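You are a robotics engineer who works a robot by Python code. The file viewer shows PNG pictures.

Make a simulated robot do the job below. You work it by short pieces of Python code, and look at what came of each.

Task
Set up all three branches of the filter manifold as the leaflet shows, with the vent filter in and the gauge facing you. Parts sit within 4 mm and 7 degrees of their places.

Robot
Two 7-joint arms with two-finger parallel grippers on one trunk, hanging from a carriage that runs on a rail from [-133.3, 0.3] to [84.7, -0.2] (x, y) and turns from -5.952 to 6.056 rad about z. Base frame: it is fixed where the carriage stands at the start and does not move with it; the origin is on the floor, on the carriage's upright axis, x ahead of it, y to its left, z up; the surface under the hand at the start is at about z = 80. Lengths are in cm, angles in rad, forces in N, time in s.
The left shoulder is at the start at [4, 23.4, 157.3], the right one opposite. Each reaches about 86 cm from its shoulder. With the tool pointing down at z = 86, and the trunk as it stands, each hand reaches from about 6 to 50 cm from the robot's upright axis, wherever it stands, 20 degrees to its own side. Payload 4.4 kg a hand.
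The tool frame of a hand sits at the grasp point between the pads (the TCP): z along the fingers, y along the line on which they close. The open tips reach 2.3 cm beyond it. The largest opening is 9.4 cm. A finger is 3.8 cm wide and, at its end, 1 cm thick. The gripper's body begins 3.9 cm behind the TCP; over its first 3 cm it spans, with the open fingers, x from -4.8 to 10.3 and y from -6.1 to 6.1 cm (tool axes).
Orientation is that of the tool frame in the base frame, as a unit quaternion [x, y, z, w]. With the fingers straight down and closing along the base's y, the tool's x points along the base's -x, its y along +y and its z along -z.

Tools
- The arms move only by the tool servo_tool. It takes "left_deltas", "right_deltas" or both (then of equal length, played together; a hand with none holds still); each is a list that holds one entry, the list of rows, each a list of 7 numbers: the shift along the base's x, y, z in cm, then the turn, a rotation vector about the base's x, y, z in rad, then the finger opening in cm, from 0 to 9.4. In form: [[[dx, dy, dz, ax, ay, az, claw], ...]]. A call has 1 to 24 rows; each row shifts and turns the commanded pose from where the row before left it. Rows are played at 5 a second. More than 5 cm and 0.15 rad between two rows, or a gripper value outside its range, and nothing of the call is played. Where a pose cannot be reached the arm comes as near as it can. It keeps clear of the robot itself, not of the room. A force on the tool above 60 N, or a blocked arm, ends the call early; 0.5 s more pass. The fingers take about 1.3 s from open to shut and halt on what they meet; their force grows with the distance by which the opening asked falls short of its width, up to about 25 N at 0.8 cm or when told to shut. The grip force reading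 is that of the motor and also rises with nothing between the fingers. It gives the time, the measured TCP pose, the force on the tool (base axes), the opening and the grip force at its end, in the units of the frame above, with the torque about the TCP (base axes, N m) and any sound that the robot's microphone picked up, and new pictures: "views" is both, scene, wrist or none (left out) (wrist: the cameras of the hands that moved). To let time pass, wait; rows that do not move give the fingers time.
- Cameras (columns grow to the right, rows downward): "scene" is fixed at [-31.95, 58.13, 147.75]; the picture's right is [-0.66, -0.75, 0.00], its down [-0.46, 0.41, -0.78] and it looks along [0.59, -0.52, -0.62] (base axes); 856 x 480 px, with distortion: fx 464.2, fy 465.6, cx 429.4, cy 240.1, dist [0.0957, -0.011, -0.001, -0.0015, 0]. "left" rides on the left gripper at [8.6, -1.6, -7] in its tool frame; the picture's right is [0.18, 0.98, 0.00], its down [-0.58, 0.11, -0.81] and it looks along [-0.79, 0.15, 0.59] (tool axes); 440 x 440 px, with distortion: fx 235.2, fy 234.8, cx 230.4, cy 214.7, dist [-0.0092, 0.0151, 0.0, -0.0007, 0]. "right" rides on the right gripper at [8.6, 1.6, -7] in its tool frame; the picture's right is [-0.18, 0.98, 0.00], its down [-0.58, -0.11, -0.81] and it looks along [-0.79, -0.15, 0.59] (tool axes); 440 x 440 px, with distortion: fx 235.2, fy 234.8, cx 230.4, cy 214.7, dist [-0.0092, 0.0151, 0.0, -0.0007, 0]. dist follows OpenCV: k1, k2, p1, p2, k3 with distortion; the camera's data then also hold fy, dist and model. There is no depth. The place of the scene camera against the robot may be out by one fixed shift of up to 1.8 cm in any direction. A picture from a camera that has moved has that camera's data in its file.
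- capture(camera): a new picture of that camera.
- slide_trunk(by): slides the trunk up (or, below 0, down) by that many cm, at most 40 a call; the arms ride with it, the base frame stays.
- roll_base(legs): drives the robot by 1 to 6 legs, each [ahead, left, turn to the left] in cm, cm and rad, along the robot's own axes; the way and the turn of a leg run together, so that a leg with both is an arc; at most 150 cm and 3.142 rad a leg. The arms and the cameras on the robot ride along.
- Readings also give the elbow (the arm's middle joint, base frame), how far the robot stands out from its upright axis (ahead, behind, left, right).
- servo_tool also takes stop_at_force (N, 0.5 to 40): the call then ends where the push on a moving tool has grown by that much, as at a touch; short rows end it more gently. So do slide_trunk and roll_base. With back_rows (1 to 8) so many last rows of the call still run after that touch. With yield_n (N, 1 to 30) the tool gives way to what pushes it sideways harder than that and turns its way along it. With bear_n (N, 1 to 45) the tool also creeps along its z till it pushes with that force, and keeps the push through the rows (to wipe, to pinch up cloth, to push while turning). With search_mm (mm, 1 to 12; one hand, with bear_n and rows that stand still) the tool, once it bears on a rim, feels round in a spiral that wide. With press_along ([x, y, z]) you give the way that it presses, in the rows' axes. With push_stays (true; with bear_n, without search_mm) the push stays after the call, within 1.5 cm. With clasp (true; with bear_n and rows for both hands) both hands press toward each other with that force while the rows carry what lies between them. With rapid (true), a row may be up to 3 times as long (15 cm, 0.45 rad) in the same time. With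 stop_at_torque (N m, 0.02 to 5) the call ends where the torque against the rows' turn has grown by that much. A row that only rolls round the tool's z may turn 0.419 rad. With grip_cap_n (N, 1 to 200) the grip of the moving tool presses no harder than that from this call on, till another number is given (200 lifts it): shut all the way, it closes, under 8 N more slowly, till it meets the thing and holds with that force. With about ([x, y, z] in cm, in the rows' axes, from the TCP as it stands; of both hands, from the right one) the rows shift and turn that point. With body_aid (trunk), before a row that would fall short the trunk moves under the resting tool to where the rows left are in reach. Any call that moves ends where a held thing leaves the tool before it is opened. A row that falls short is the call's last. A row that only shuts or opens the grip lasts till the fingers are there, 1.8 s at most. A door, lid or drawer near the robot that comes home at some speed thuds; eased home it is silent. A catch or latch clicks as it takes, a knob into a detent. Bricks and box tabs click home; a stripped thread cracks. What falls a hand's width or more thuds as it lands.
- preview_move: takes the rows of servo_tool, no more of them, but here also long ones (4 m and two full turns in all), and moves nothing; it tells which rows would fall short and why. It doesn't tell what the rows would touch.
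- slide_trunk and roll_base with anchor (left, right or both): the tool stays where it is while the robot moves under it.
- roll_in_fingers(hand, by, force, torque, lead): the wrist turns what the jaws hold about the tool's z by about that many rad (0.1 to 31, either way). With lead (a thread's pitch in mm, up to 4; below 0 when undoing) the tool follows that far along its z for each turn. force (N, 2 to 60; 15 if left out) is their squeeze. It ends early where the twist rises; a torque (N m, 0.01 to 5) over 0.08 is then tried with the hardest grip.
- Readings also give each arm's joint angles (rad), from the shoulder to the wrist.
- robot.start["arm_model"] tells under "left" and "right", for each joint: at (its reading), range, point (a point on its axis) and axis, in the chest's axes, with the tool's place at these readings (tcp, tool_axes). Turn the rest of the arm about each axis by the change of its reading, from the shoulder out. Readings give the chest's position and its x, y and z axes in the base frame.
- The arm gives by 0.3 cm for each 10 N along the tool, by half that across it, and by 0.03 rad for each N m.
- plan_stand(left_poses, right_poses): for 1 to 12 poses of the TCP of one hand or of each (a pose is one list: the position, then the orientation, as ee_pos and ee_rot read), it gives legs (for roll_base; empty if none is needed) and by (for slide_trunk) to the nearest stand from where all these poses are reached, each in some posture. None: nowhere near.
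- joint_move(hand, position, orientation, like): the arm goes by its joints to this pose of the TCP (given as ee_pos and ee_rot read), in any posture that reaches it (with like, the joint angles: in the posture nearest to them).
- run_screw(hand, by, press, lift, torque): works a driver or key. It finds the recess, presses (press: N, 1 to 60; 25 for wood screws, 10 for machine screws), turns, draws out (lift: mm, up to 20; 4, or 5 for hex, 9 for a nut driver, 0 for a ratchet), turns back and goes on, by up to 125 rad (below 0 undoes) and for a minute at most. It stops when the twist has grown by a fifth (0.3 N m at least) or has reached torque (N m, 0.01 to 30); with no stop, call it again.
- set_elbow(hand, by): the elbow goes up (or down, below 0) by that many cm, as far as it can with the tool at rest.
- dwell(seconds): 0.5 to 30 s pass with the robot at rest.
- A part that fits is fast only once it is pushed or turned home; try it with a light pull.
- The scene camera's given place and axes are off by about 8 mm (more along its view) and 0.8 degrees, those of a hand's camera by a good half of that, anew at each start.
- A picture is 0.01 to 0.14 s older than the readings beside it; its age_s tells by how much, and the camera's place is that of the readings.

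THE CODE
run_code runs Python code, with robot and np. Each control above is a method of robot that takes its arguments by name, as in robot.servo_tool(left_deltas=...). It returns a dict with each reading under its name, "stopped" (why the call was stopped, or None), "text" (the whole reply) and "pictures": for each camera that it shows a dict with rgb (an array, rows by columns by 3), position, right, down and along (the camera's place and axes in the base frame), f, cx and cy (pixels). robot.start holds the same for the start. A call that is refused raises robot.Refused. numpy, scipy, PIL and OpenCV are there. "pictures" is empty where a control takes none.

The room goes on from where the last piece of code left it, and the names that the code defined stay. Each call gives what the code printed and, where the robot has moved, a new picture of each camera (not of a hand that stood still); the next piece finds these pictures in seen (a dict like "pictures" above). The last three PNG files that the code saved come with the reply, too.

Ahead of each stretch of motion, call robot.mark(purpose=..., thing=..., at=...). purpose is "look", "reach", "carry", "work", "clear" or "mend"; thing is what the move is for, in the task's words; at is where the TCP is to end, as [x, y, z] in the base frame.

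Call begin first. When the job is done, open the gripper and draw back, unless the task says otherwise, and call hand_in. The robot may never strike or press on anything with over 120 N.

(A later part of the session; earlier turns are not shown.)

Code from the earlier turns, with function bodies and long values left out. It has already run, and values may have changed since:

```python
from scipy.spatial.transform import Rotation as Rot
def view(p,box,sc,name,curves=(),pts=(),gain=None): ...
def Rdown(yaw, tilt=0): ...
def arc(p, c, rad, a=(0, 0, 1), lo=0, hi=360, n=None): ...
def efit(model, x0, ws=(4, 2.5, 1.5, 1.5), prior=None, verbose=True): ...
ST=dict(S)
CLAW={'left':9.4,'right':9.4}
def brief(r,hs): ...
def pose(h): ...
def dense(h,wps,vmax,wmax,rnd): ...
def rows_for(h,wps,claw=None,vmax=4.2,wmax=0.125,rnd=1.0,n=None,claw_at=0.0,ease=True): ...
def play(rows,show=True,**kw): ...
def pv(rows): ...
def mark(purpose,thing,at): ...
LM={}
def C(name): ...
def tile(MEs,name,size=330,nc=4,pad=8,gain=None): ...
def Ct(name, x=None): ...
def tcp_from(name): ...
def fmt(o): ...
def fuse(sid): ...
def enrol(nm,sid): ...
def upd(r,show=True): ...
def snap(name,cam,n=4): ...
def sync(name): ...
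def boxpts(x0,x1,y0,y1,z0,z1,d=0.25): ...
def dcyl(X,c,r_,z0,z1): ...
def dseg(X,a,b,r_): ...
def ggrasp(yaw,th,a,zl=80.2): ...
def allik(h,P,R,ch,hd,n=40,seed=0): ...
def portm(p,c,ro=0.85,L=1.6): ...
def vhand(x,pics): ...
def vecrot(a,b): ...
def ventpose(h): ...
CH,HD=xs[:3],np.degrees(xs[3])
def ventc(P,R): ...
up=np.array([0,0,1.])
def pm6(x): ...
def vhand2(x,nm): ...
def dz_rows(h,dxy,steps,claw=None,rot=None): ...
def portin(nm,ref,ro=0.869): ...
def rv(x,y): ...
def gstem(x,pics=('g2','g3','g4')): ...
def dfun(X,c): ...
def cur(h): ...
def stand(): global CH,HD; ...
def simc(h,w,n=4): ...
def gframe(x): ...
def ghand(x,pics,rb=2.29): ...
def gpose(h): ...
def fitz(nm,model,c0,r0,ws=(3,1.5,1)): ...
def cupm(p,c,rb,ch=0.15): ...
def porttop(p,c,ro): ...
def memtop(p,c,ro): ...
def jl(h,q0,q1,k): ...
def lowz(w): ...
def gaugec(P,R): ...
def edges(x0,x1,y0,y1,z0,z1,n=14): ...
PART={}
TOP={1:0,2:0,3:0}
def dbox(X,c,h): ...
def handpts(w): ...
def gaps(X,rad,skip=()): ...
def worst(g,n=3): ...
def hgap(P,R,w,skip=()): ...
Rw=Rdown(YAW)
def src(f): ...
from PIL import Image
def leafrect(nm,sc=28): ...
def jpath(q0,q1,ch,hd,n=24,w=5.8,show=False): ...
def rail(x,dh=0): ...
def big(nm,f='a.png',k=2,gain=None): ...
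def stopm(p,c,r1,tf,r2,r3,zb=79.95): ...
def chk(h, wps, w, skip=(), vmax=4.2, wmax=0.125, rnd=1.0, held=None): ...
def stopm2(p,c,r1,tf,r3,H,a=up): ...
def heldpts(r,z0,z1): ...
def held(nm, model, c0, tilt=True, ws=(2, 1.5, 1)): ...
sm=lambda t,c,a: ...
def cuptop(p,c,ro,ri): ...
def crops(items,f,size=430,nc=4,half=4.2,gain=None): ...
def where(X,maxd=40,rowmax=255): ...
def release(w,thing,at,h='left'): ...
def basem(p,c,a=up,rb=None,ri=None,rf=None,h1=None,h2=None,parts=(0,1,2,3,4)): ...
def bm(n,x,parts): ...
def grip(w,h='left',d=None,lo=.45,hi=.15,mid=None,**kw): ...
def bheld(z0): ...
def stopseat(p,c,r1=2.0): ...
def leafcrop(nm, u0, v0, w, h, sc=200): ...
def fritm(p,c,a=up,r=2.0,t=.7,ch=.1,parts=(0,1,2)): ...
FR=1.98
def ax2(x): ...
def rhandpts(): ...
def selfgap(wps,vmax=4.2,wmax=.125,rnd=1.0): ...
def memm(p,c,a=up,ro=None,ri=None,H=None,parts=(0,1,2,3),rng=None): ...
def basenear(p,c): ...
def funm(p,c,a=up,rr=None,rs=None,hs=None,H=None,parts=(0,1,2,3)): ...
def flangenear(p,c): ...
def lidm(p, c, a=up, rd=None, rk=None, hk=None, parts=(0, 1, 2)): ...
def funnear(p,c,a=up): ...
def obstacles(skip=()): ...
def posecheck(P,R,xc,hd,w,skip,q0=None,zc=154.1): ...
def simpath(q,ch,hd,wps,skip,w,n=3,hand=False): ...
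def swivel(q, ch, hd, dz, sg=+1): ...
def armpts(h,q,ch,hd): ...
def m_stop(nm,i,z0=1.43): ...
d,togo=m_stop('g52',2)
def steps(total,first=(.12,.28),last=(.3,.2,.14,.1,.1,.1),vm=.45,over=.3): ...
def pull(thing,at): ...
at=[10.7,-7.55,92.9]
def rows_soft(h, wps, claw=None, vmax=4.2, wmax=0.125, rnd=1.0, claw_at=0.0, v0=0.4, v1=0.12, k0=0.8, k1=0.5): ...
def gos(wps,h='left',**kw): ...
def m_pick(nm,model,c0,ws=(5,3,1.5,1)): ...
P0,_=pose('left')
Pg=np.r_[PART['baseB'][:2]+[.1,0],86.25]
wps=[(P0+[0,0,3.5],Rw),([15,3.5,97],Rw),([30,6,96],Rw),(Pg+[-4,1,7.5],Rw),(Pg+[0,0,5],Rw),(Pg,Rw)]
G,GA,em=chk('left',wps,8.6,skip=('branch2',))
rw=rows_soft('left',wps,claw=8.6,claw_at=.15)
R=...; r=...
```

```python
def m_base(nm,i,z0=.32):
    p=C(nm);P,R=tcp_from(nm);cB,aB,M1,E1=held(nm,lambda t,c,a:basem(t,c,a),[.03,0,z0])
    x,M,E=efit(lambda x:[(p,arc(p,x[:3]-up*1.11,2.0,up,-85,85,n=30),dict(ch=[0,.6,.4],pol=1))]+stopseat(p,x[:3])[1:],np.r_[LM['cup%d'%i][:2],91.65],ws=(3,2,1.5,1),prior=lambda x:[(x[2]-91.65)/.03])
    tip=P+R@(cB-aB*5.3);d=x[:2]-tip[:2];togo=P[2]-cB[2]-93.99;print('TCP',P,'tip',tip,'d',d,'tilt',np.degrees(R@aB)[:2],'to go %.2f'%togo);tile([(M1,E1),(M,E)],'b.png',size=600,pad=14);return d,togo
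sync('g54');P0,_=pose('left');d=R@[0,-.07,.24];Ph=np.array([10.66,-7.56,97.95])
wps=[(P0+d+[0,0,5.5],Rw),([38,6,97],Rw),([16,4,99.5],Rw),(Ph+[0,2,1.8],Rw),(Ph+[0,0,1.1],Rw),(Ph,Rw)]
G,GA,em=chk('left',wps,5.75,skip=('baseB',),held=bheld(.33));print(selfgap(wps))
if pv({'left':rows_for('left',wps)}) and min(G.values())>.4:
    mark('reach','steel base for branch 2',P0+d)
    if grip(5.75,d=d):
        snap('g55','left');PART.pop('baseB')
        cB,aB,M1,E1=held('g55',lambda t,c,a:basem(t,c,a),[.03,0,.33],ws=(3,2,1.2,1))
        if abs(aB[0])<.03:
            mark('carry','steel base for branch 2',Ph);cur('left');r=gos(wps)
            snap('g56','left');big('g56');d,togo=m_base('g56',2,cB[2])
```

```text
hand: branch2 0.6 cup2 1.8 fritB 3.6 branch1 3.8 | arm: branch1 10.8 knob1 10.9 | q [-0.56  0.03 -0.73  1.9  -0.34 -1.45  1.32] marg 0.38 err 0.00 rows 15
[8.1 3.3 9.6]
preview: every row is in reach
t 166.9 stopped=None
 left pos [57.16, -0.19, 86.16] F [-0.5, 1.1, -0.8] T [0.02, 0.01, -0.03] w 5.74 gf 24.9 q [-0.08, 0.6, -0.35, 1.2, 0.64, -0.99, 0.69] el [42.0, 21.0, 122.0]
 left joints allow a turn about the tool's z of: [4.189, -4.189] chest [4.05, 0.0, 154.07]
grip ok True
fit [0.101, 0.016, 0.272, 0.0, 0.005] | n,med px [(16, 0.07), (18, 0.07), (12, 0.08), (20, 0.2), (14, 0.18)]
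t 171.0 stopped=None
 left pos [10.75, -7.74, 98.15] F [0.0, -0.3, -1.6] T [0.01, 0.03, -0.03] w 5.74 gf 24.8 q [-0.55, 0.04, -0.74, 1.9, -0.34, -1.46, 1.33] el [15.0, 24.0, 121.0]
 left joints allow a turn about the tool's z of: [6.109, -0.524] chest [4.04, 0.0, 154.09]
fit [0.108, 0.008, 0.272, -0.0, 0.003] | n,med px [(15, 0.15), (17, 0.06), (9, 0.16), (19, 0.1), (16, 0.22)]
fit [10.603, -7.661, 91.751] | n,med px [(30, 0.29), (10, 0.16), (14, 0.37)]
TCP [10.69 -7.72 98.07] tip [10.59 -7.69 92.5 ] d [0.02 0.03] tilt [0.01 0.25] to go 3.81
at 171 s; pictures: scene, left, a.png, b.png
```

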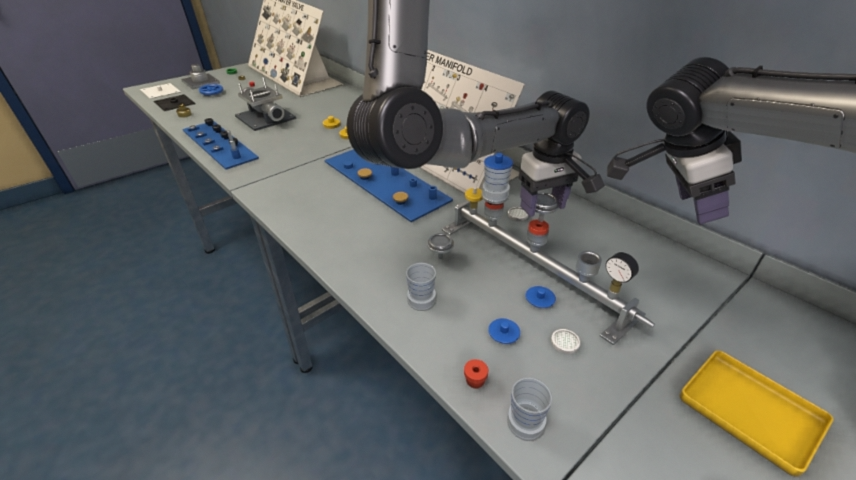

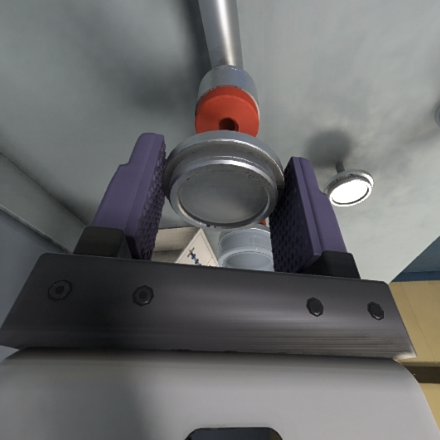

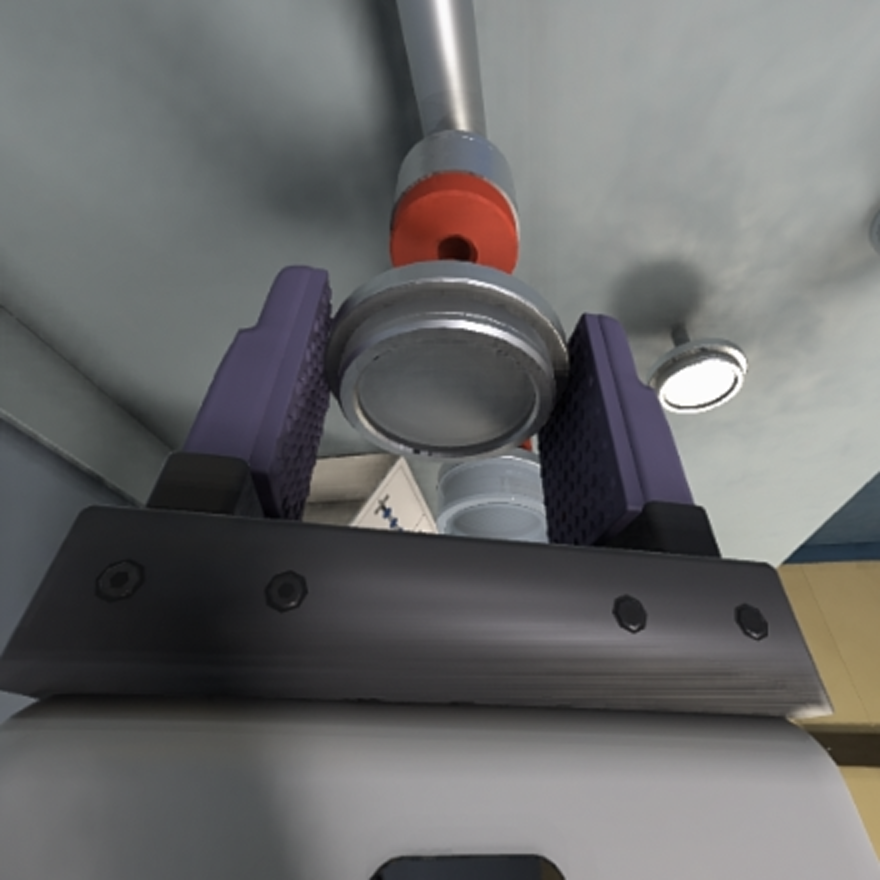

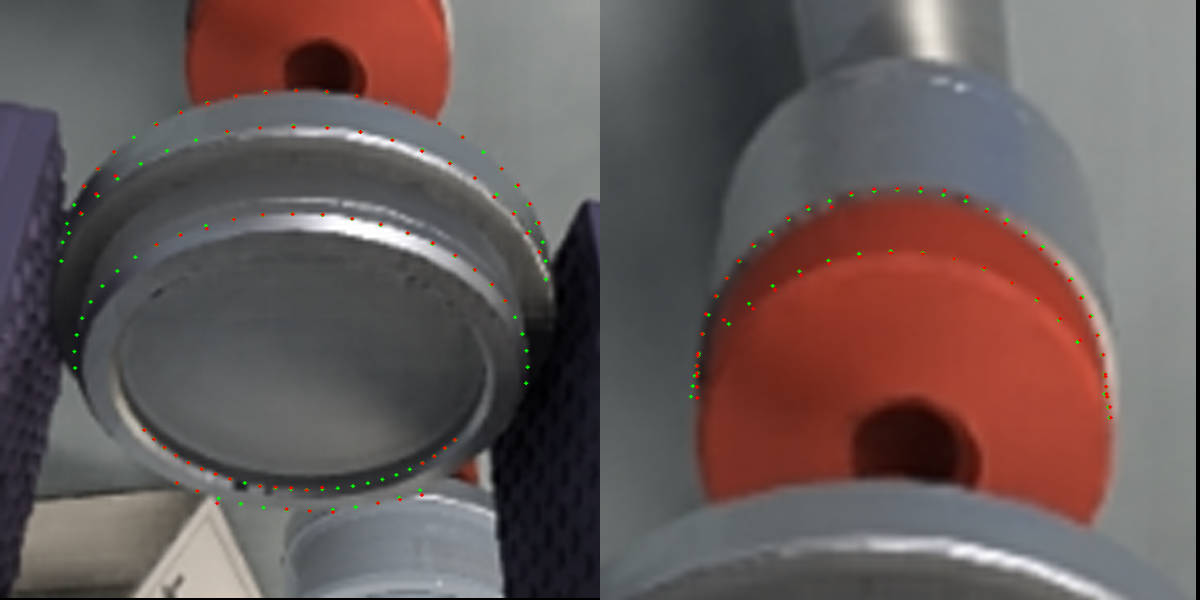

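```python
mark('carry','steel base for branch 2',[10.72,-7.68,94.25])
r=play(dz_rows('left',(0.05,0.02),steps(togo,first=(.2,.28,.25,.25,.35),last=(.3,.2,.14,.12,.12,.12),over=.4)),stop_at_force=8)
snap('g57','left');big('g57');P,R=tcp_from('g57');cB,aB,M1,E1=held('g57',lambda t,c,a:basem(t,c,a),[.1,0,.27]);print('base top',P+R@cB,np.degrees(R@aB)[:2])
```

```text
t 172.9 stopped=stopped in row 7 (left hand): the force on the tool changed by as much as was asked; the commanded pose now lies on the row's line, as far along as the tool got
 left pos [10.61, -7.66, 96.8] F [0.9, -0.7, 0.9] T [-0.01, -0.02, 0.02] w 5.74 gf 24.9 q [-0.54, 0.04, -0.73, 1.86, -0.33, -1.42, 1.33] el [15.0, 24.0, 121.0]
 left joints allow a turn about the tool's z of: [6.109, -0.524]
 stopped in row 7 (left hand): the force on the tool changed by as much as was asked; the commanded pose now lies on the row's line, as far along as the tool got chest [4.05, 0.01, 154.09]
fit [0.11, 0.008, 0.27, 0.001, 0.002] | n,med px [(15, 0.16), (17, 0.07), (9, 0.1), (20, 0.12), (16, 0.2)]
base top [10.5  -7.55 96.54] [-0.09  0.23]
at 173 s; pictures: scene, left, a.png
```

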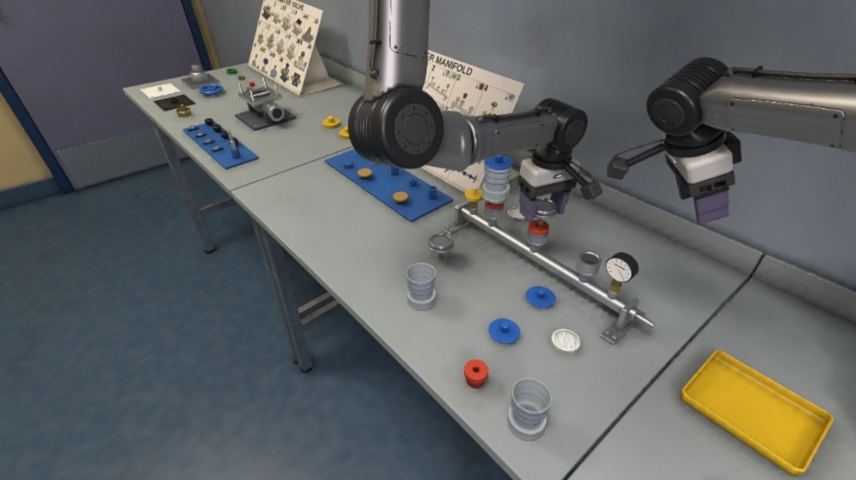

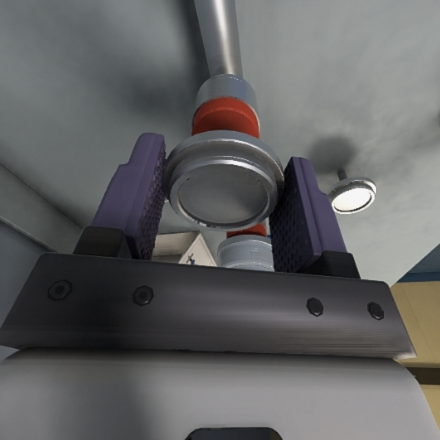

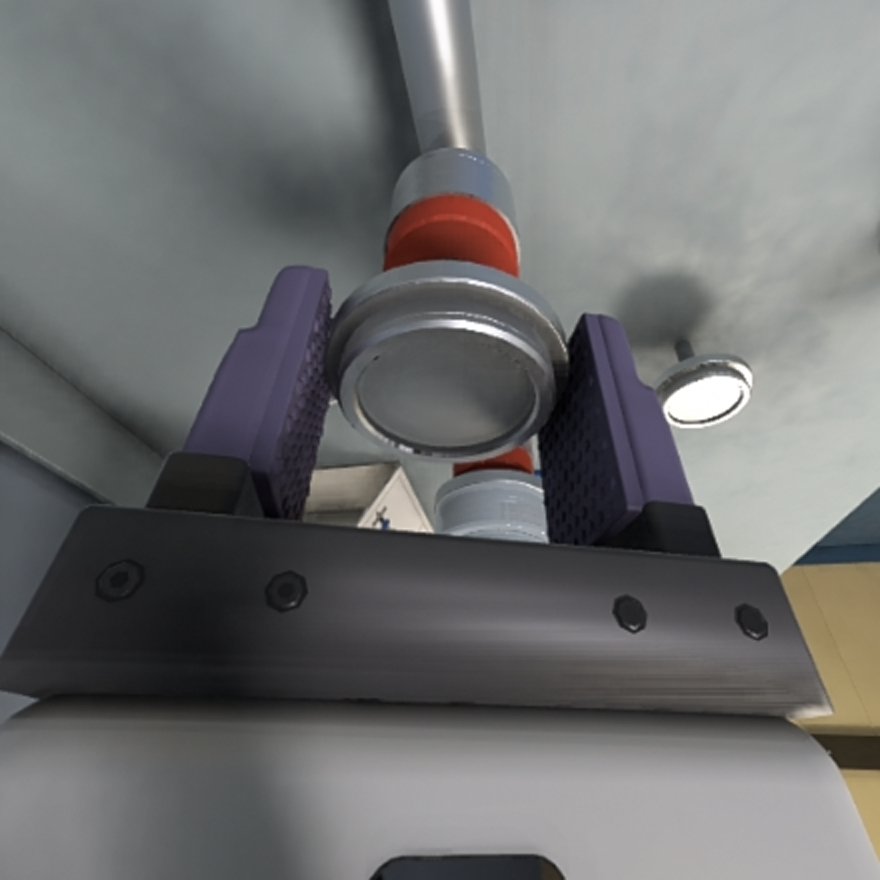

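```python
d,togo=m_base('g57',2,.27)
for nm in('g24','g25','g23','g56','g57'):
    t=Ct(nm);cB_,aB_,_,_=held(nm,lambda t,c,a:basem(t,c,a),[.08,0,.3]);P_,R_=tcp_from(nm);z=P_[2]-90.5
    x,M,E=efit(lambda x:[(t,arc(t,np.r_[x[0],x[1],x[2]],2.0,-up,-50 if nm in('g24','g25') else -85,50 if nm in('g24','g25') else 85,n=30),dict(ch=[0,.6,.4],pol=1))],[.08,0,z],ws=(3,1.5,1),prior=lambda x:[(x[2]-z)/.05],verbose=False)
    print(nm,'stopper foot in tool',x,'base',cB_,'z',round(z,2))
```

```text
fit [0.11, 0.008, 0.27, 0.001, 0.002] | n,med px [(15, 0.17), (17, 0.07), (9, 0.1), (20, 0.12), (16, 0.21)]
fit [10.549, -7.605, 91.671] | n,med px [(30, 0.33), (10, 0.26), (13, 0.26)]
TCP [10.6  -7.6  96.81] tip [10.5  -7.57 91.24] d [ 0.04 -0.03] tilt [-0.09  0.23] to go 2.55
fit [0.078, 0.008, 0.315, -0.0, 0.005] | n,med px [(15, 0.1), (16, 0.07), (9, 0.15), (21, 0.12), (14, 0.24)]
g24 stopper foot in tool [ 0.33 -0.05  3.53] base [0.08 0.01 0.32] z 3.88
fit [0.077, 0.009, 0.317, -0.001, 0.004] | n,med px [(15, 0.12), (16, 0.09), (10, 0.2), (20, 0.14), (14, 0.23)]
g25 stopper foot in tool [ 0.2  -0.03  3.76] base [0.08 0.01 0.32] z 3.79
fit [0.076, 0.012, 0.317, -0.001, 0.003] | n,med px [(15, 0.15), (12, 0.07), (10, 0.08), (19, 0.11), (14, 0.18)]
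g23 stopper foot in tool [-0.07 -0.02  7.43] base [0.08 0.01 0.32] z 7.44
fit [0.108, 0.008, 0.272, 0.0, 0.003] | n,med px [(15, 0.15), (17, 0.06), (9, 0.15), (19, 0.1), (16, 0.2)]
g56 stopper foot in tool [0.06 0.02 7.55] base [0.11 0.01 0.27] z 7.57
fit [0.11, 0.008, 0.27, 0.001, 0.002] | n,med px [(15, 0.16), (17, 0.08), (9, 0.1), (20, 0.12), (16, 0.2)]
g57 stopper foot in tool [ 0.11 -0.04  6.07] base [0.11 0.01 0.27] z 6.31
at 173 s; pictures: b.png
```

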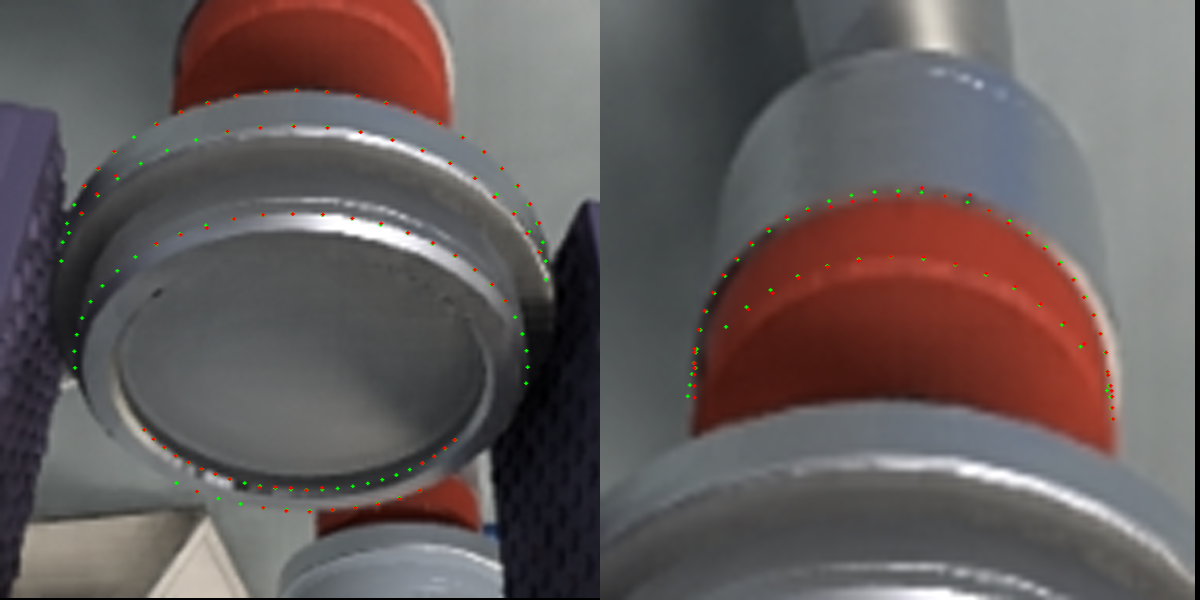

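```python
mark('work','steel base for branch 2',[10.68,-7.64,94.25])
r=play(dz_rows('left',(0.06,-0.05),[0.0,.1,.15,.25,.35,.45,.4,.3,.2,.15,.12,.12,.12,.12]),stop_at_force=9)
snap('g58','left');P,R=tcp_from('g58');cB,aB,M1,E1=held('g58',lambda t,c,a:basem(t,c,a),[.1,0,.27]);print('base top',P+R@cB,np.degrees(R@aB)[:2])
```

```text
t 176.7 stopped=stopped in row 14 (left hand): the force on the tool changed by as much as was asked; the commanded pose now lies on the row's line, as far along as the tool got
 left pos [10.87, -7.72, 94.29] F [-0.3, -0.2, -0.6] T [0.03, -0.03, 0.0] w 5.74 gf 25.3 q [-0.52, 0.03, -0.71, 1.77, -0.32, -1.35, 1.34] el [15.0, 23.0, 121.0]
 left joints allow a turn about the tool's z of: [6.109, -0.524]
 stopped in row 14 (left hand): the force on the tool changed by as much as was asked; the commanded pose now lies on the row's line, as far along as the tool got chest [4.05, 0.0, 154.08]
fit [0.106, 0.01, 0.276, 0.001, 0.004] | n,med px [(15, 0.14), (18, 0.06), (9, 0.14), (20, 0.09), (16, 0.22)]
base top [10.73 -7.63 94.01] [-0.04  0.39]
at 177 s; pictures: scene, left
```

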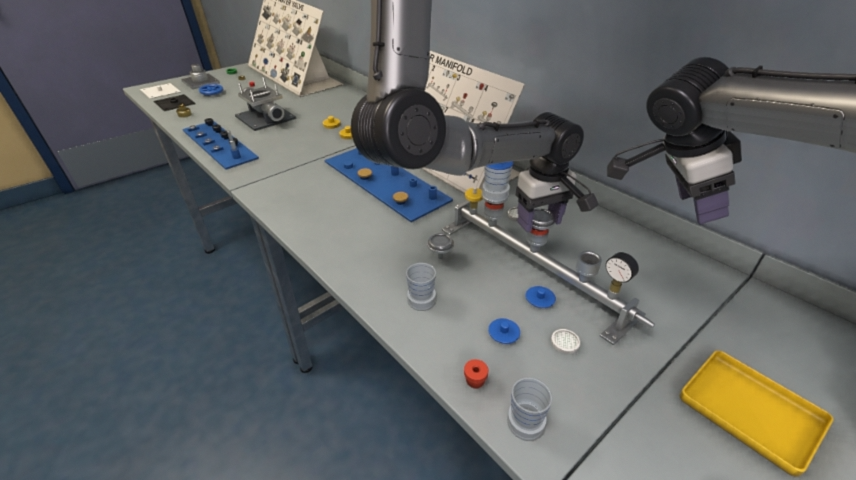

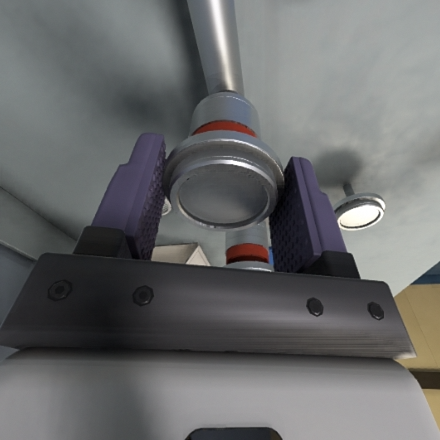

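```python
TOP[2]=94.0;cur('left');P0,_=pose('left');PART['fritB']=np.array([64.55,-1.82,82.6]);Pg=np.r_[PART['fritB'][:2]+[.05,-.03],84.4]
wps=[(P0+[0,0,4.0],Rw),([15,3.5,98.5],Rw),([31,6,96.5],Rw),(Pg+[-5,1,7],Rw),(Pg+[0,0,4],Rw),(Pg,Rw)]
G,GA,em=chk('left',wps,7.0);rw=rows_soft('left',wps,claw=5.8,claw_at=.3)
if pv({'left':rw}) and min(G.values())>.4:
    release(7.0,'steel base for branch 2',P0);snap('g59','left');xb2,_,_=efit(lambda x:basem(C('g59'),x[:3]),[10.7,-7.6,94.0],ws=(3,2,1.2,1))
    mark('reach','frit for branch 2',Pg);r=gos(wps,claw=5.8,claw_at=.3)
    snap('g60','left');big('g60');x,t,R=m_pick('g60',lambda p,c:fritm(p,c,up,FR,.575,.1,(0,1,2,3,4)),PART['fritB'])
```

```text
hand: branch2 0.4 fritB 1.5 cup2 2.0 post2 2.5 | arm: branch1 7.8 knob1 8.4 | q [ 0.18  0.55 -0.38  0.77  0.76 -0.9   0.42] marg 0.41 err 0.00 rows 17
preview: every row is in reach
fit [10.715, -7.62, 93.979] | n,med px [(17, 0.2), (18, 0.09), (8, 0.13), (27, 0.15), (13, 0.22)]
t 181.9 stopped=None
 left pos [64.31, -1.59, 84.31] F [-0.5, -1.0, 0.3] T [-0.01, 0.0, -0.01] w 5.82 gf 0.0 q [0.17, 0.55, -0.36, 0.78, 0.75, -0.91, 0.42] el [45.0, 14.0, 122.0]
 left joints allow a turn about the tool's z of: [3.665, -3.491] chest [4.04, 0.0, 154.11]
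fit [64.657, -1.785, 82.522] | n,med px [(16, 0.12), (22, 0.31), (22, 0.13), (8, 0.08), (8, 0.08)]
TCP [64.38 -1.57 84.35] tool [-0.34 -0.11  1.83]
at 182 s; pictures: scene, left, a.png, b.png
```

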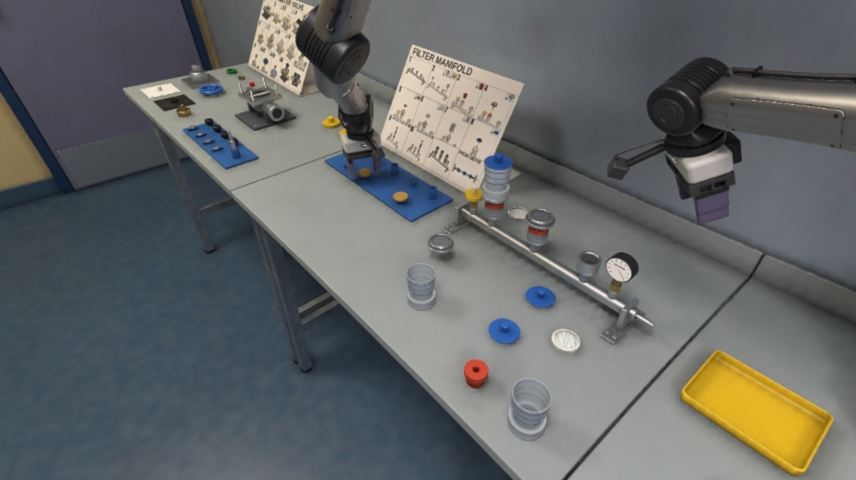

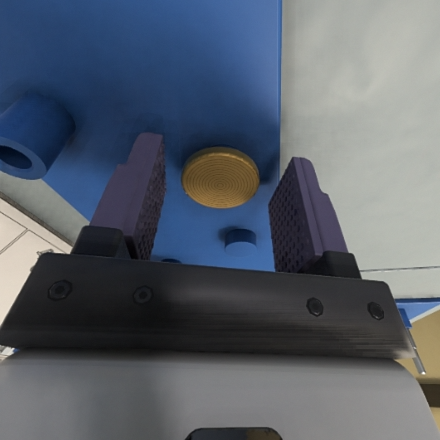

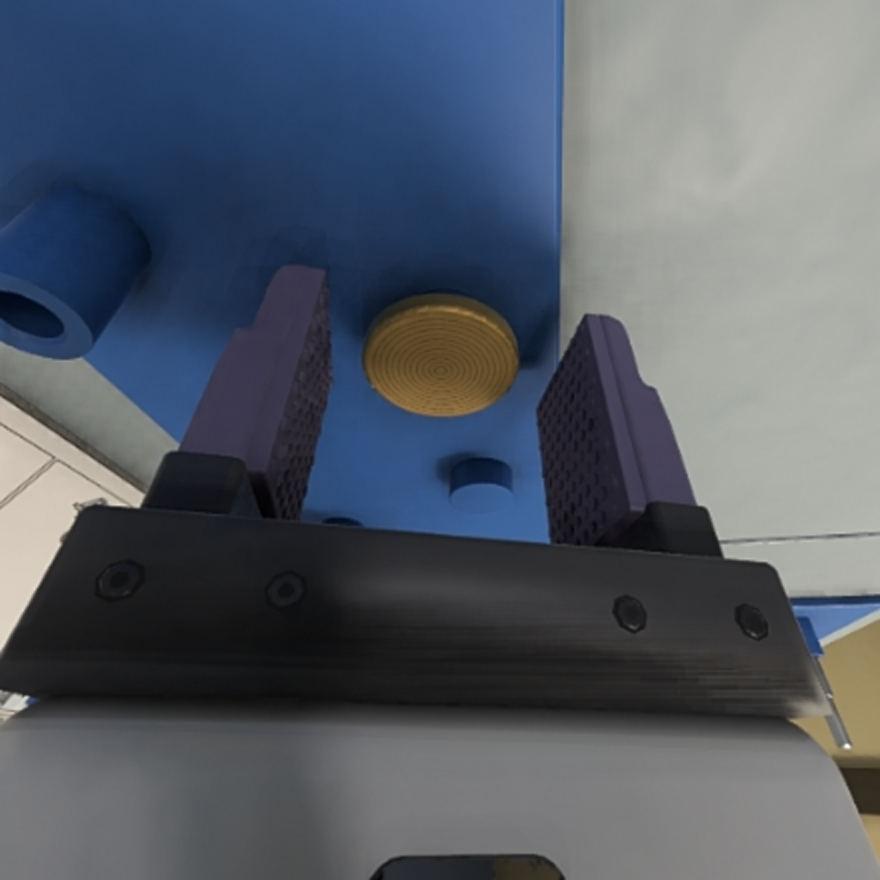

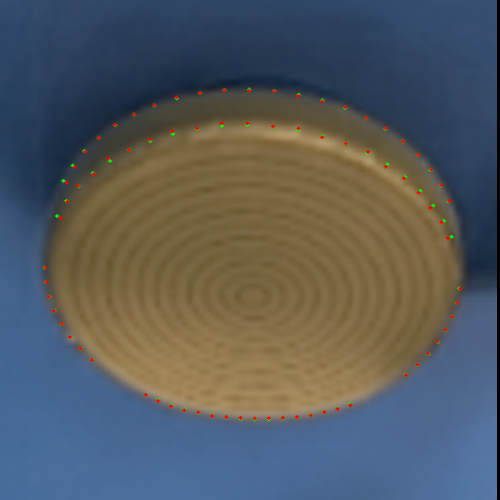

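```python
def m_frit(nm,xb,z0=1.8):
    p=C(nm);P,R=tcp_from(nm);cF,aF,M1,E1=held(nm,lambda t,c,a:fritm(t,c,a,FR,.575),[-.03,0,z0],ws=(3,2,1.5,1))
    x,M,E=efit(lambda x:basem(p,x[:3],parts=(0,3,4)),xb,ws=(3,2,1.5,1),prior=lambda x:[(x[2]-93.98)/.03])
    bot=P+R@(cF-aF*.68);d=x[:2]-bot[:2];togo=P[2]-2.3-x[2];print('TCP',P,'frit bottom',bot,'d',d,'tilt',np.degrees(R@aF)[:2],'to go %.2f'%togo);tile([(M1,E1),(M,E)],'b.png',size=600,pad=14,gain=.75);return d,togo
sync('g60');P0,_=pose('left');d=R@[-.3,-.1,0];Ph=np.array([10.66,-7.58,97.0])
wps=[(P0+d+[0,0,5.5],Rw),([38,6,95.5],Rw),([16,4,98.6],Rw),(Ph+[0,2,1.8],Rw),(Ph+[0,0,1.1],Rw),(Ph,Rw)]
G,GA,em=chk('left',wps,4.0,skip=('fritB',),held=heldpts(2,1.8,2.55));print(selfgap(wps))
if pv({'left':rows_soft('left',wps)}) and min(G.values())>.35:
    mark('reach','frit for branch 2',P0+d)
    if grip(4.0,d=d,mid=5.3):
        snap('g61','left');PART.pop('fritB')
        cF,aF,M1,E1=held('g61',lambda t,c,a:fritm(t,c,a,FR,.575),[-.04,0,1.83],ws=(3,2,1.2,1))
        if abs(aF[0])<.04 and cF[2]<2.0:
            mark('carry','frit for branch 2',Ph);cur('left');r=gos(wps)
            snap('g62','left');big('g62');d,togo=m_frit('g62',xb2,cF[2])
```

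```text
hand: branch2 0.5 branch1 3.4 cup2 4.0 post2 4.1 | arm: branch1 10.0 knob1 10.2 | q [-0.55  0.02 -0.71  1.86 -0.34 -1.42  1.31] marg 0.41 err 0.00 rows 17
[ 7.9  3.9 10. ]
preview: every row is in reach
t 183.0 stopped=None
 left pos [64.56, -1.83, 84.34] F [-0.2, 0.3, 0.1] T [-0.02, -0.03, 0.0] w 3.84 gf 25.4 q [0.18, 0.54, -0.36, 0.76, 0.75, -0.91, 0.41] el [46.0, 13.0, 123.0]
 left joints allow a turn about the tool's z of: [3.491, -3.491] chest [4.05, 0.0, 154.11]
grip ok True
fit [-0.023, 0.017, 1.87, 0.015, 0.0] | n,med px [(16, 0.1), (20, 0.36), (21, 0.19)]
t 187.6 stopped=None
 left pos [10.72, -7.63, 97.02] F [-0.5, 1.0, 0.4] T [0.02, 0.02, 0.0] w 3.84 gf 24.9 q [-0.55, 0.03, -0.72, 1.87, -0.33, -1.42, 1.31] el [15.0, 24.0, 121.0]
 left joints allow a turn about the tool's z of: [6.109, -0.524] chest [4.04, -0.01, 154.22]
fit [0.028, 0.017, 1.814, -0.001, 0.002] | n,med px [(16, 0.06), (20, 0.45), (20, 0.12)]
fit [10.672, -7.582, 93.968] | n,med px [(17, 0.11), (24, 0.29), (13, 0.12)]
TCP [10.83 -7.64 97.06] frit bottom [10.8  -7.62 94.57] d [-0.13  0.03] tilt [0.21 0.15] to go 0.80
at 188 s; pictures: scene, left, a.png, b.png
```

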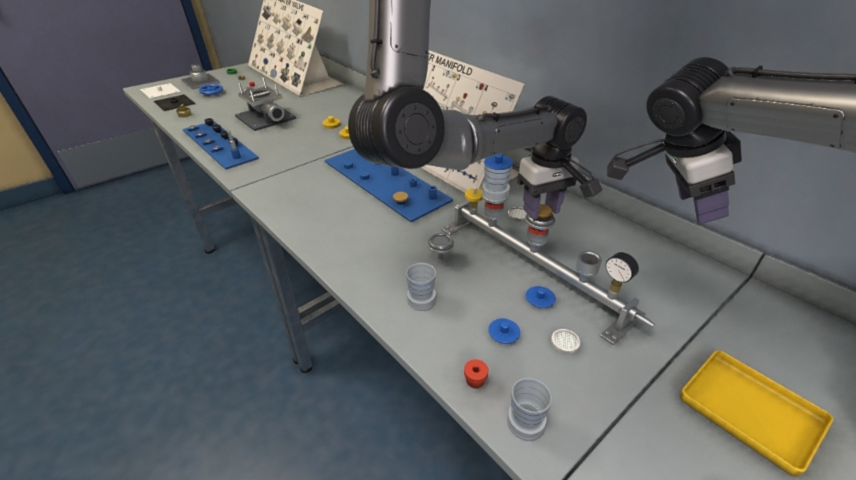

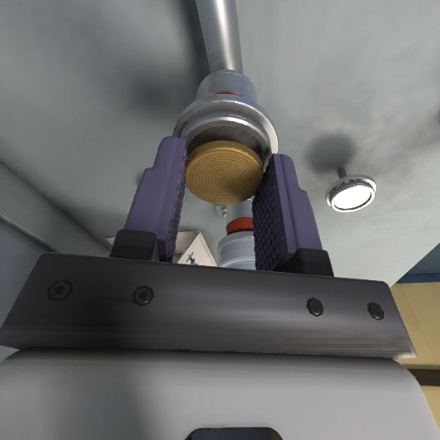

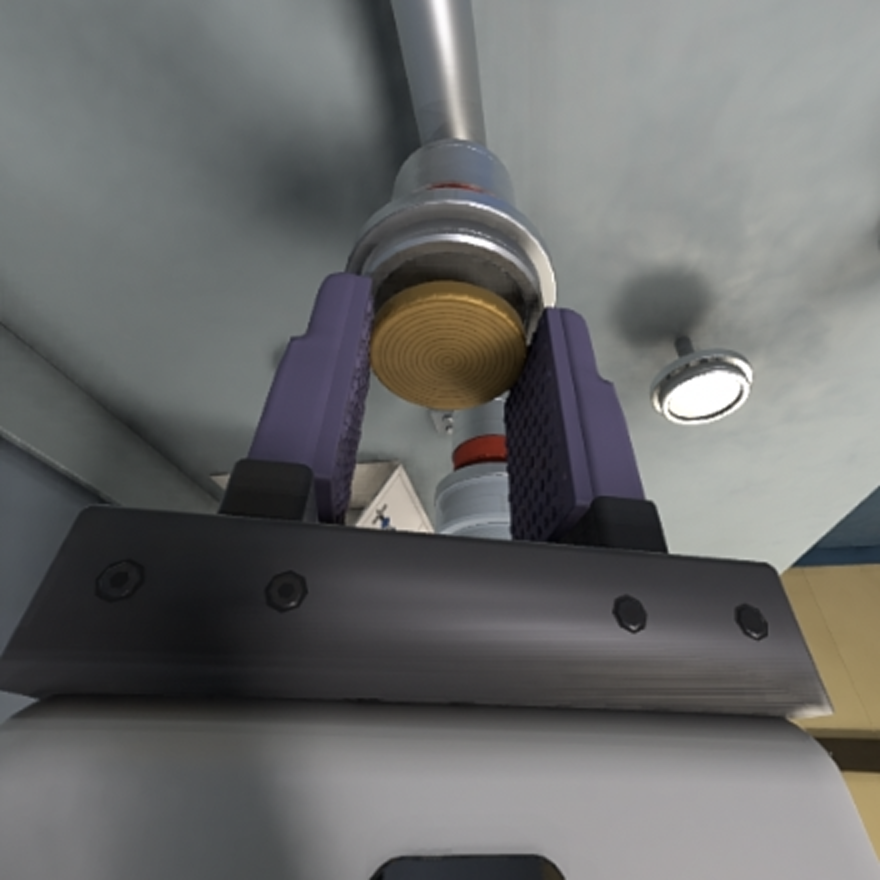

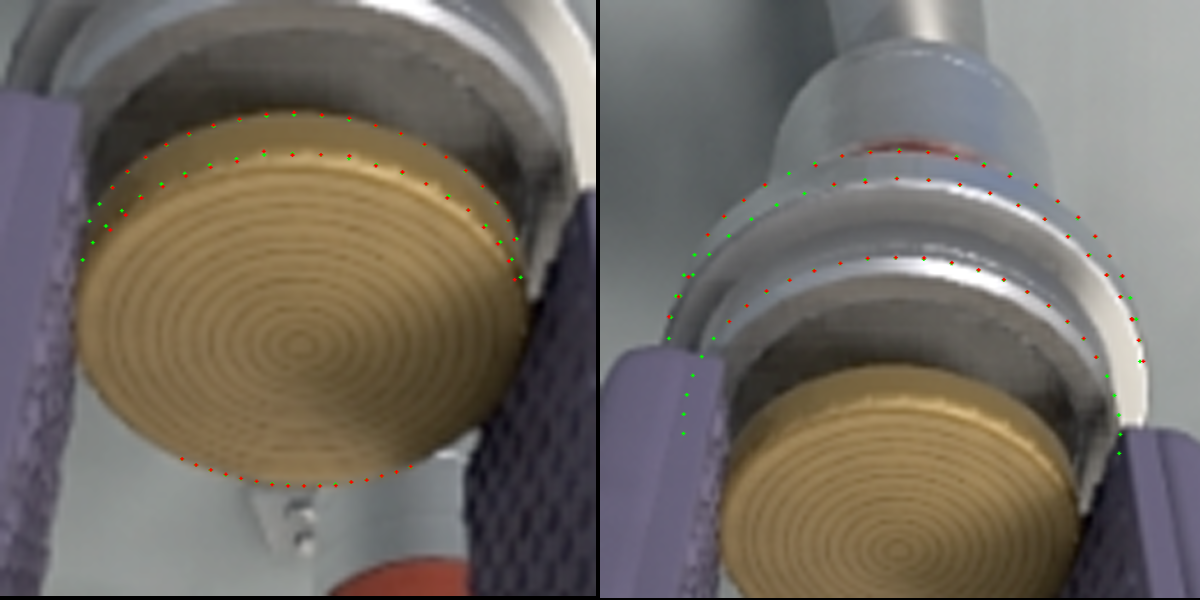

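```python
def frit_down(d,togo,xb,thing,n1,n2):
    mark('carry',thing,np.r_[xb[:2],96.25])
    r=play(dz_rows('left',d,steps(togo,first=(.15,.25),last=(.14,.1,.08,.08,.08,.08),over=.22)),stop_at_force=3)
    snap(n1,'left');p=C(n1);P,R=tcp_from(n1)
    cF,aF,M1,E1=held(n1,lambda t,c,a:fritm(t,c,a,FR,.575,parts=(0,1)),[0,0,1.8],ws=(2,1.5,1),tilt=False)
    x,M,E=efit(lambda x:basem(p,x[:3],parts=(0,3,4)),xb,ws=(3,2,1.5,1),prior=lambda x:[(x[2]-93.98)/.05]);t=R.T@(x-P);print('base in tool',t,'frit',cF)
    if np.hypot(*(t-cF)[:2])>.1 or t[2]>2.47 or not r['stopped']: view(p,(165,95,285,215),7,'a.png',gain=.7);return False
    release(5.2,thing,P);snap(n2,'left');p2=C(n2)
    x,M,E=efit(lambda x:basem(p2,x[:3],parts=(0,3,4)),x,ws=(2,1.5,1),prior=lambda x:[(x[2]-93.98)/.05])
    xf,M2,E2=efit(lambda x:fritm(p2,x[:3],ax2(x[3:]),FR,.575,parts=(0,1,3,4)),np.r_[x[:2],94.28,0,0],ws=(4,2.5,1.5,1),prior=lambda x:[x[3]/.05,x[4]/.05])
    print('frit rel. base',xf[:3]-x,np.degrees(xf[3:]));Image.fromarray(np.hstack([view(q_,(165,95,285,215),7,None,gain=.7) for q_ in(p,p2)])).save('a.png');return True
print(frit_down((-.11,.03),togo,xb2,'frit for branch 2','g63','g64'))
```

```text
t 189.6 stopped=stopped in row 8 (left hand): the force on the tool changed by as much as was asked; the commanded pose now lies on the row's line, as far along as the tool got
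 left pos [10.67, -7.68, 96.37] F [0.3, -0.1, 0.1] T [0.0, -0.01, 0.02] w 3.84 gf 25.1 q [-0.54, 0.03, -0.71, 1.84, -0.33, -1.4, 1.32] el [15.0, 24.0, 121.0]
 left joints allow a turn about the tool's z of: [6.109, -0.524]
 stopped in row 8 (left hand): the force on the tool changed by as much as was asked; the commanded pose now lies on the row's line, as far along as the tool got chest [4.04, -0.01, 154.22]
fit [0.014, 0.027, 1.824, 0.0, 0.0] | n,med px [(16, 0.12), (20, 0.3)]
fit [10.678, -7.652, 93.967] | n,med px [(14, 0.14), (21, 0.2), (14, 0.18)]
base in tool [-0.01  0.04  2.36] frit [0.01 0.03 1.82]
fit [10.635, -7.589, 93.979] | n,med px [(23, 0.09), (21, 0.25), (14, 0.15)]
fit [10.714, -7.604, 94.193, -0.015, -0.001] | n,med px [(16, 0.05), (22, 0.27), (8, 0.04), (8, 0.21)]
frit rel. base [ 0.08 -0.01  0.21] [-0.88 -0.06]
True
at 190 s; pictures: scene, left, a.png
```

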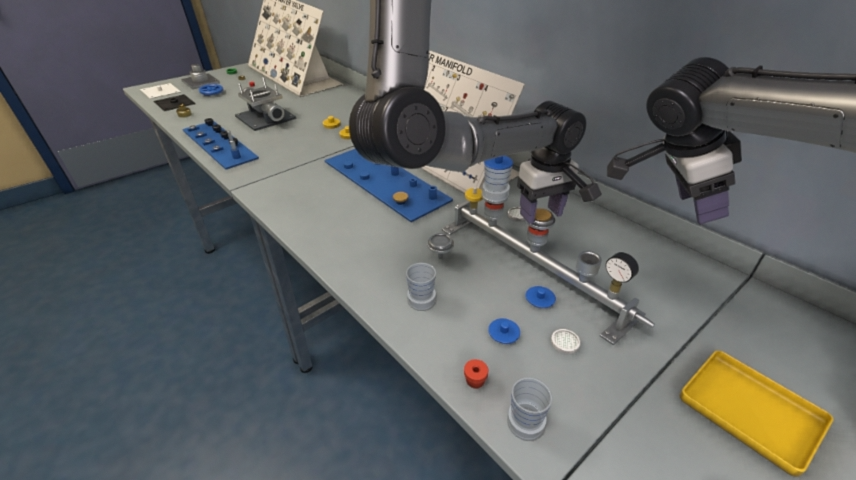

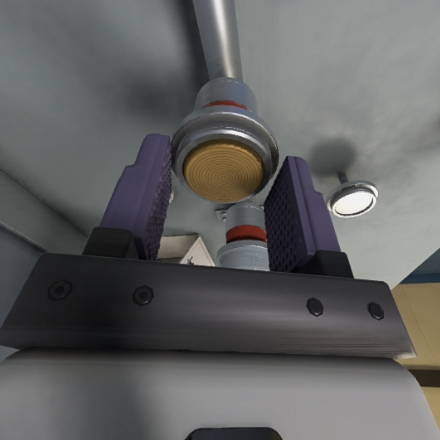

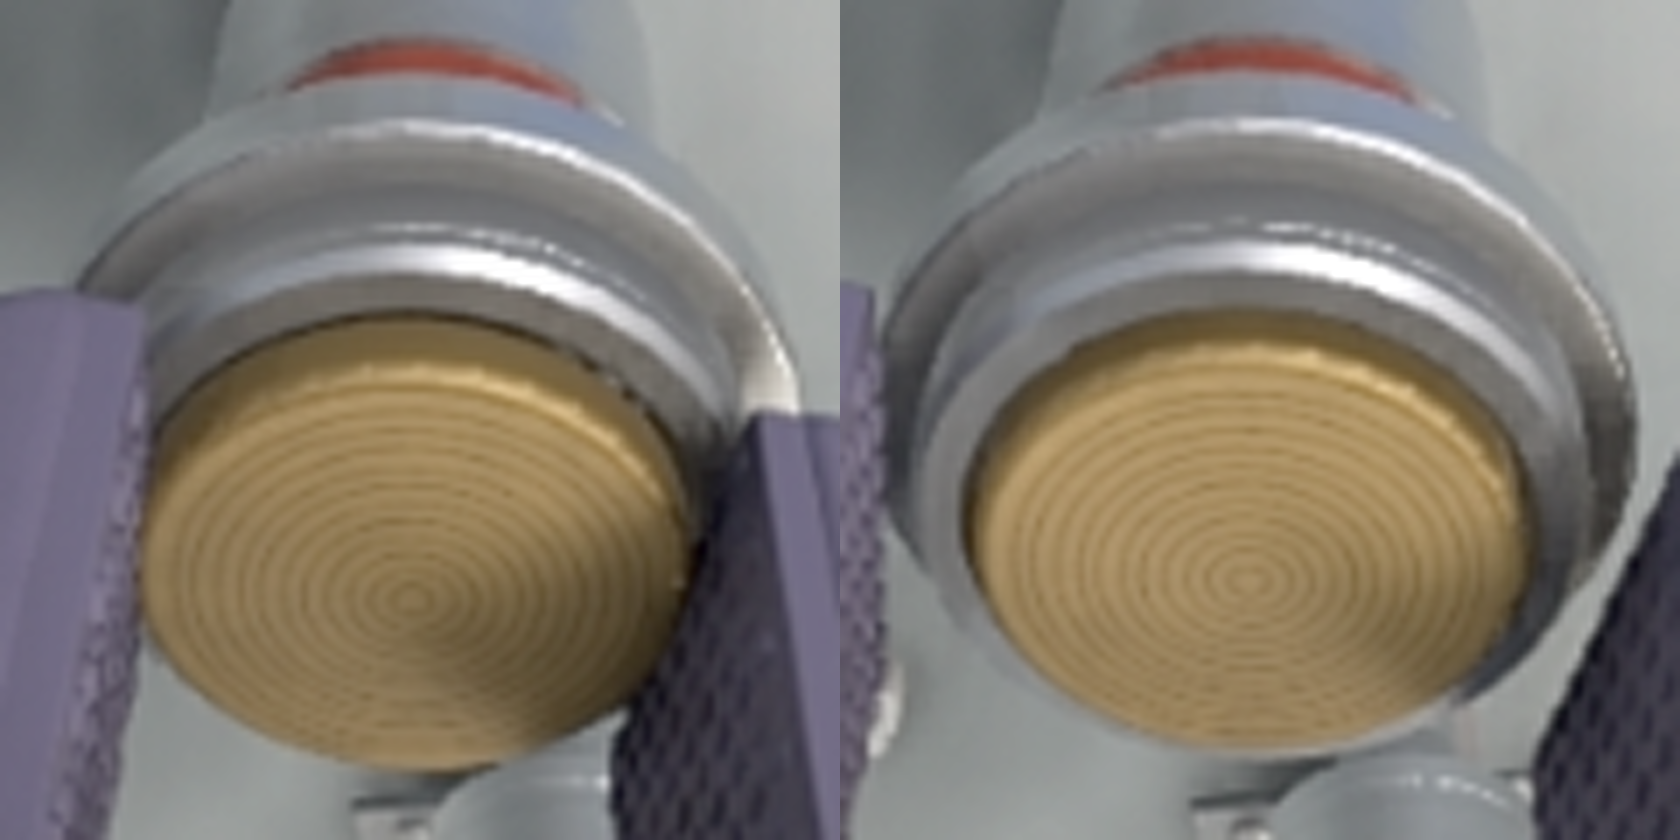

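```python
TOP[2]=94.3
ns=['g19','g24','g34','g43','g48']
x,M,E=efit(lambda x:sum([memm(C(n),x[:3],parts=(0,1,2)) for n in ns],[]),PART['mem1'],ws=(2.5,1.5,1),prior=lambda x:[(x[2]-80.87)/.03],verbose=False);print(x);PART['mem1']=x.copy();m1=x[:2]
stand();cur('left');P0,_=pose('left');qn=np.array(ST['left_joint angles']);print(CH,HD,P0)
for dzt in(5,6,6.5,7):
  o=[]
  for yaw,sh in((-20,0),(-50,.9),(-60,.9)):
    ch=CH+[0,0,dzt];R_=Rdown(yaw);Pm=np.r_[m1,82.6]-R_[:,0]*sh
    q,G,mg,e,el=simpath(qn,ch,HD,[([12.5,-19,101],R_),(Pm+[-3,-1,11],R_),(Pm+[0,0,5],R_),(Pm,R_)],('mem1',),6.4,n=4)
    o.append('%s m %.2f e %.1f q4 %.2f hand %s'%(worst(G,2),mg,e,q[3],worst(hgap(Pm,R_,6.4,('mem1',)),1)))
  print(dzt,' || '.join(o))
```

```text
[ 25.35 -20.46  80.83]
[  4.03  -0.01 154.12] -55.332854309065674 [10.67 -7.59 96.29]
5 branch1 0.9 knob1 1.0 m 0.27 e 0.0 q4 0.74 hand branch1 4.3 || branch1 1.7 knob1 2.0 m 0.34 e 0.0 q4 0.70 hand branch1 3.9 || branch1 1.8 knob1 2.2 m 0.35 e 0.0 q4 0.70 hand branch1 2.1
6 branch1 1.5 knob1 1.7 m 0.27 e 0.0 q4 0.63 hand branch1 4.3 || branch1 2.3 knob1 2.7 m 0.31 e 0.0 q4 0.59 hand branch1 3.9 || branch1 2.4 knob1 2.9 m 0.32 e 0.0 q4 0.59 hand branch1 2.1
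6.5 branch1 1.8 knob1 2.2 m 0.27 e 0.0 q4 0.57 hand branch1 4.3 || branch1 2.7 knob1 3.1 m 0.30 e 0.0 q4 0.53 hand branch1 3.9 || branch1 2.8 knob1 3.3 m 0.30 e 0.0 q4 0.52 hand branch1 2.1
7 branch1 2.2 knob1 2.6 m 0.25 e 0.0 q4 0.50 hand branch1 4.3 || branch1 3.1 knob1 3.5 m 0.27 e 0.0 q4 0.44 hand branch1 3.9 || branch1 3.2 knob1 3.6 m 0.28 e 0.0 q4 0.43 hand branch1 2.1
at 190 s; pictures: none, as the robot has not moved
```

```python
Rm=Rdown(-50);Pm=np.r_[m1,82.6]-Rm[:,0]*.9;Ph=Pm+[0,0,4.5]
mark('reach','membrane for branch 2',Ph)
r=upd(robot.slide_trunk(by=6.5),False);brief(r,['left']);cur('left');P0,_=pose('left')
wps=[([12.0,-18,101],Rdown(-40)),([17,-22,97],Rm),(Pm+[-1.5,-.5,10],Rm),(Pm+[0,0,6.5],Rm),(Ph,Rm)]
G,GA,em=chk('left',wps,6.4,vmax=3.4);print(selfgap(wps))
if min(G.values())>1.5 and min(GA.values())>3 and pv({'left':rows_soft('left',wps+[(Pm,Rm)],vmax=3.4)}):
    r=gos(wps,claw=6.4,vmax=3.4);snap('g65','left');snap('s22','scene');big('g65')
    x,t,R=m_pick('g65',memm,PART['mem1'])
    stand();X,rad=armpts('left',np.array(ST['left_joint angles']),CH,HD);print(worst(gaps(X,rad),3),CH)
```

```text
t 191.8 stopped=None
 left pos [10.69, -7.75, 102.82] F [0.4, -1.1, 0.3] T [0.04, -0.01, 0.0] w 5.23 gf 0.0 q [-0.54, 0.03, -0.71, 1.84, -0.33, -1.4, 1.32] el [15.0, 24.0, 127.0] chest [4.13, -0.1, 160.58]
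hand: branch1 3.9 mem1 4.0 branch2 4.9 cup1 5.5 | arm: knob1 3.9 branch1 4.0 | q [ 0.07 -0.   -0.68  0.95  0.05 -1.    0.74] marg 0.36 err 0.00 rows 10
[ 7.9  5.6 10.9]
preview: every row is in reach
t 194.7 stopped=None
 left pos [25.93, -21.3, 87.1] F [0.1, 0.1, 0.5] T [0.0, -0.04, 0.02] w 6.45 gf 0.1 q [0.07, -0.01, -0.66, 0.94, 0.05, -1.0, 0.74] el [27.0, 5.0, 123.0]
 left joints allow a turn about the tool's z of: [4.712, -1.396] chest [4.13, -0.1, 160.62]
fit [25.351, -20.556, 80.758] | n,med px [(30, 0.16), (24, 0.11), (24, 0.17), (17, 0.08)]
TCP [ 25.99 -21.25  87.07] tool [ 0.94 -0.04  6.31]
knob1 4.0 branch1 4.1 leaflet 8.6 [  4.11  -0.04 160.59]
at 195 s; pictures: scene, right, left, a.png, b.png
```

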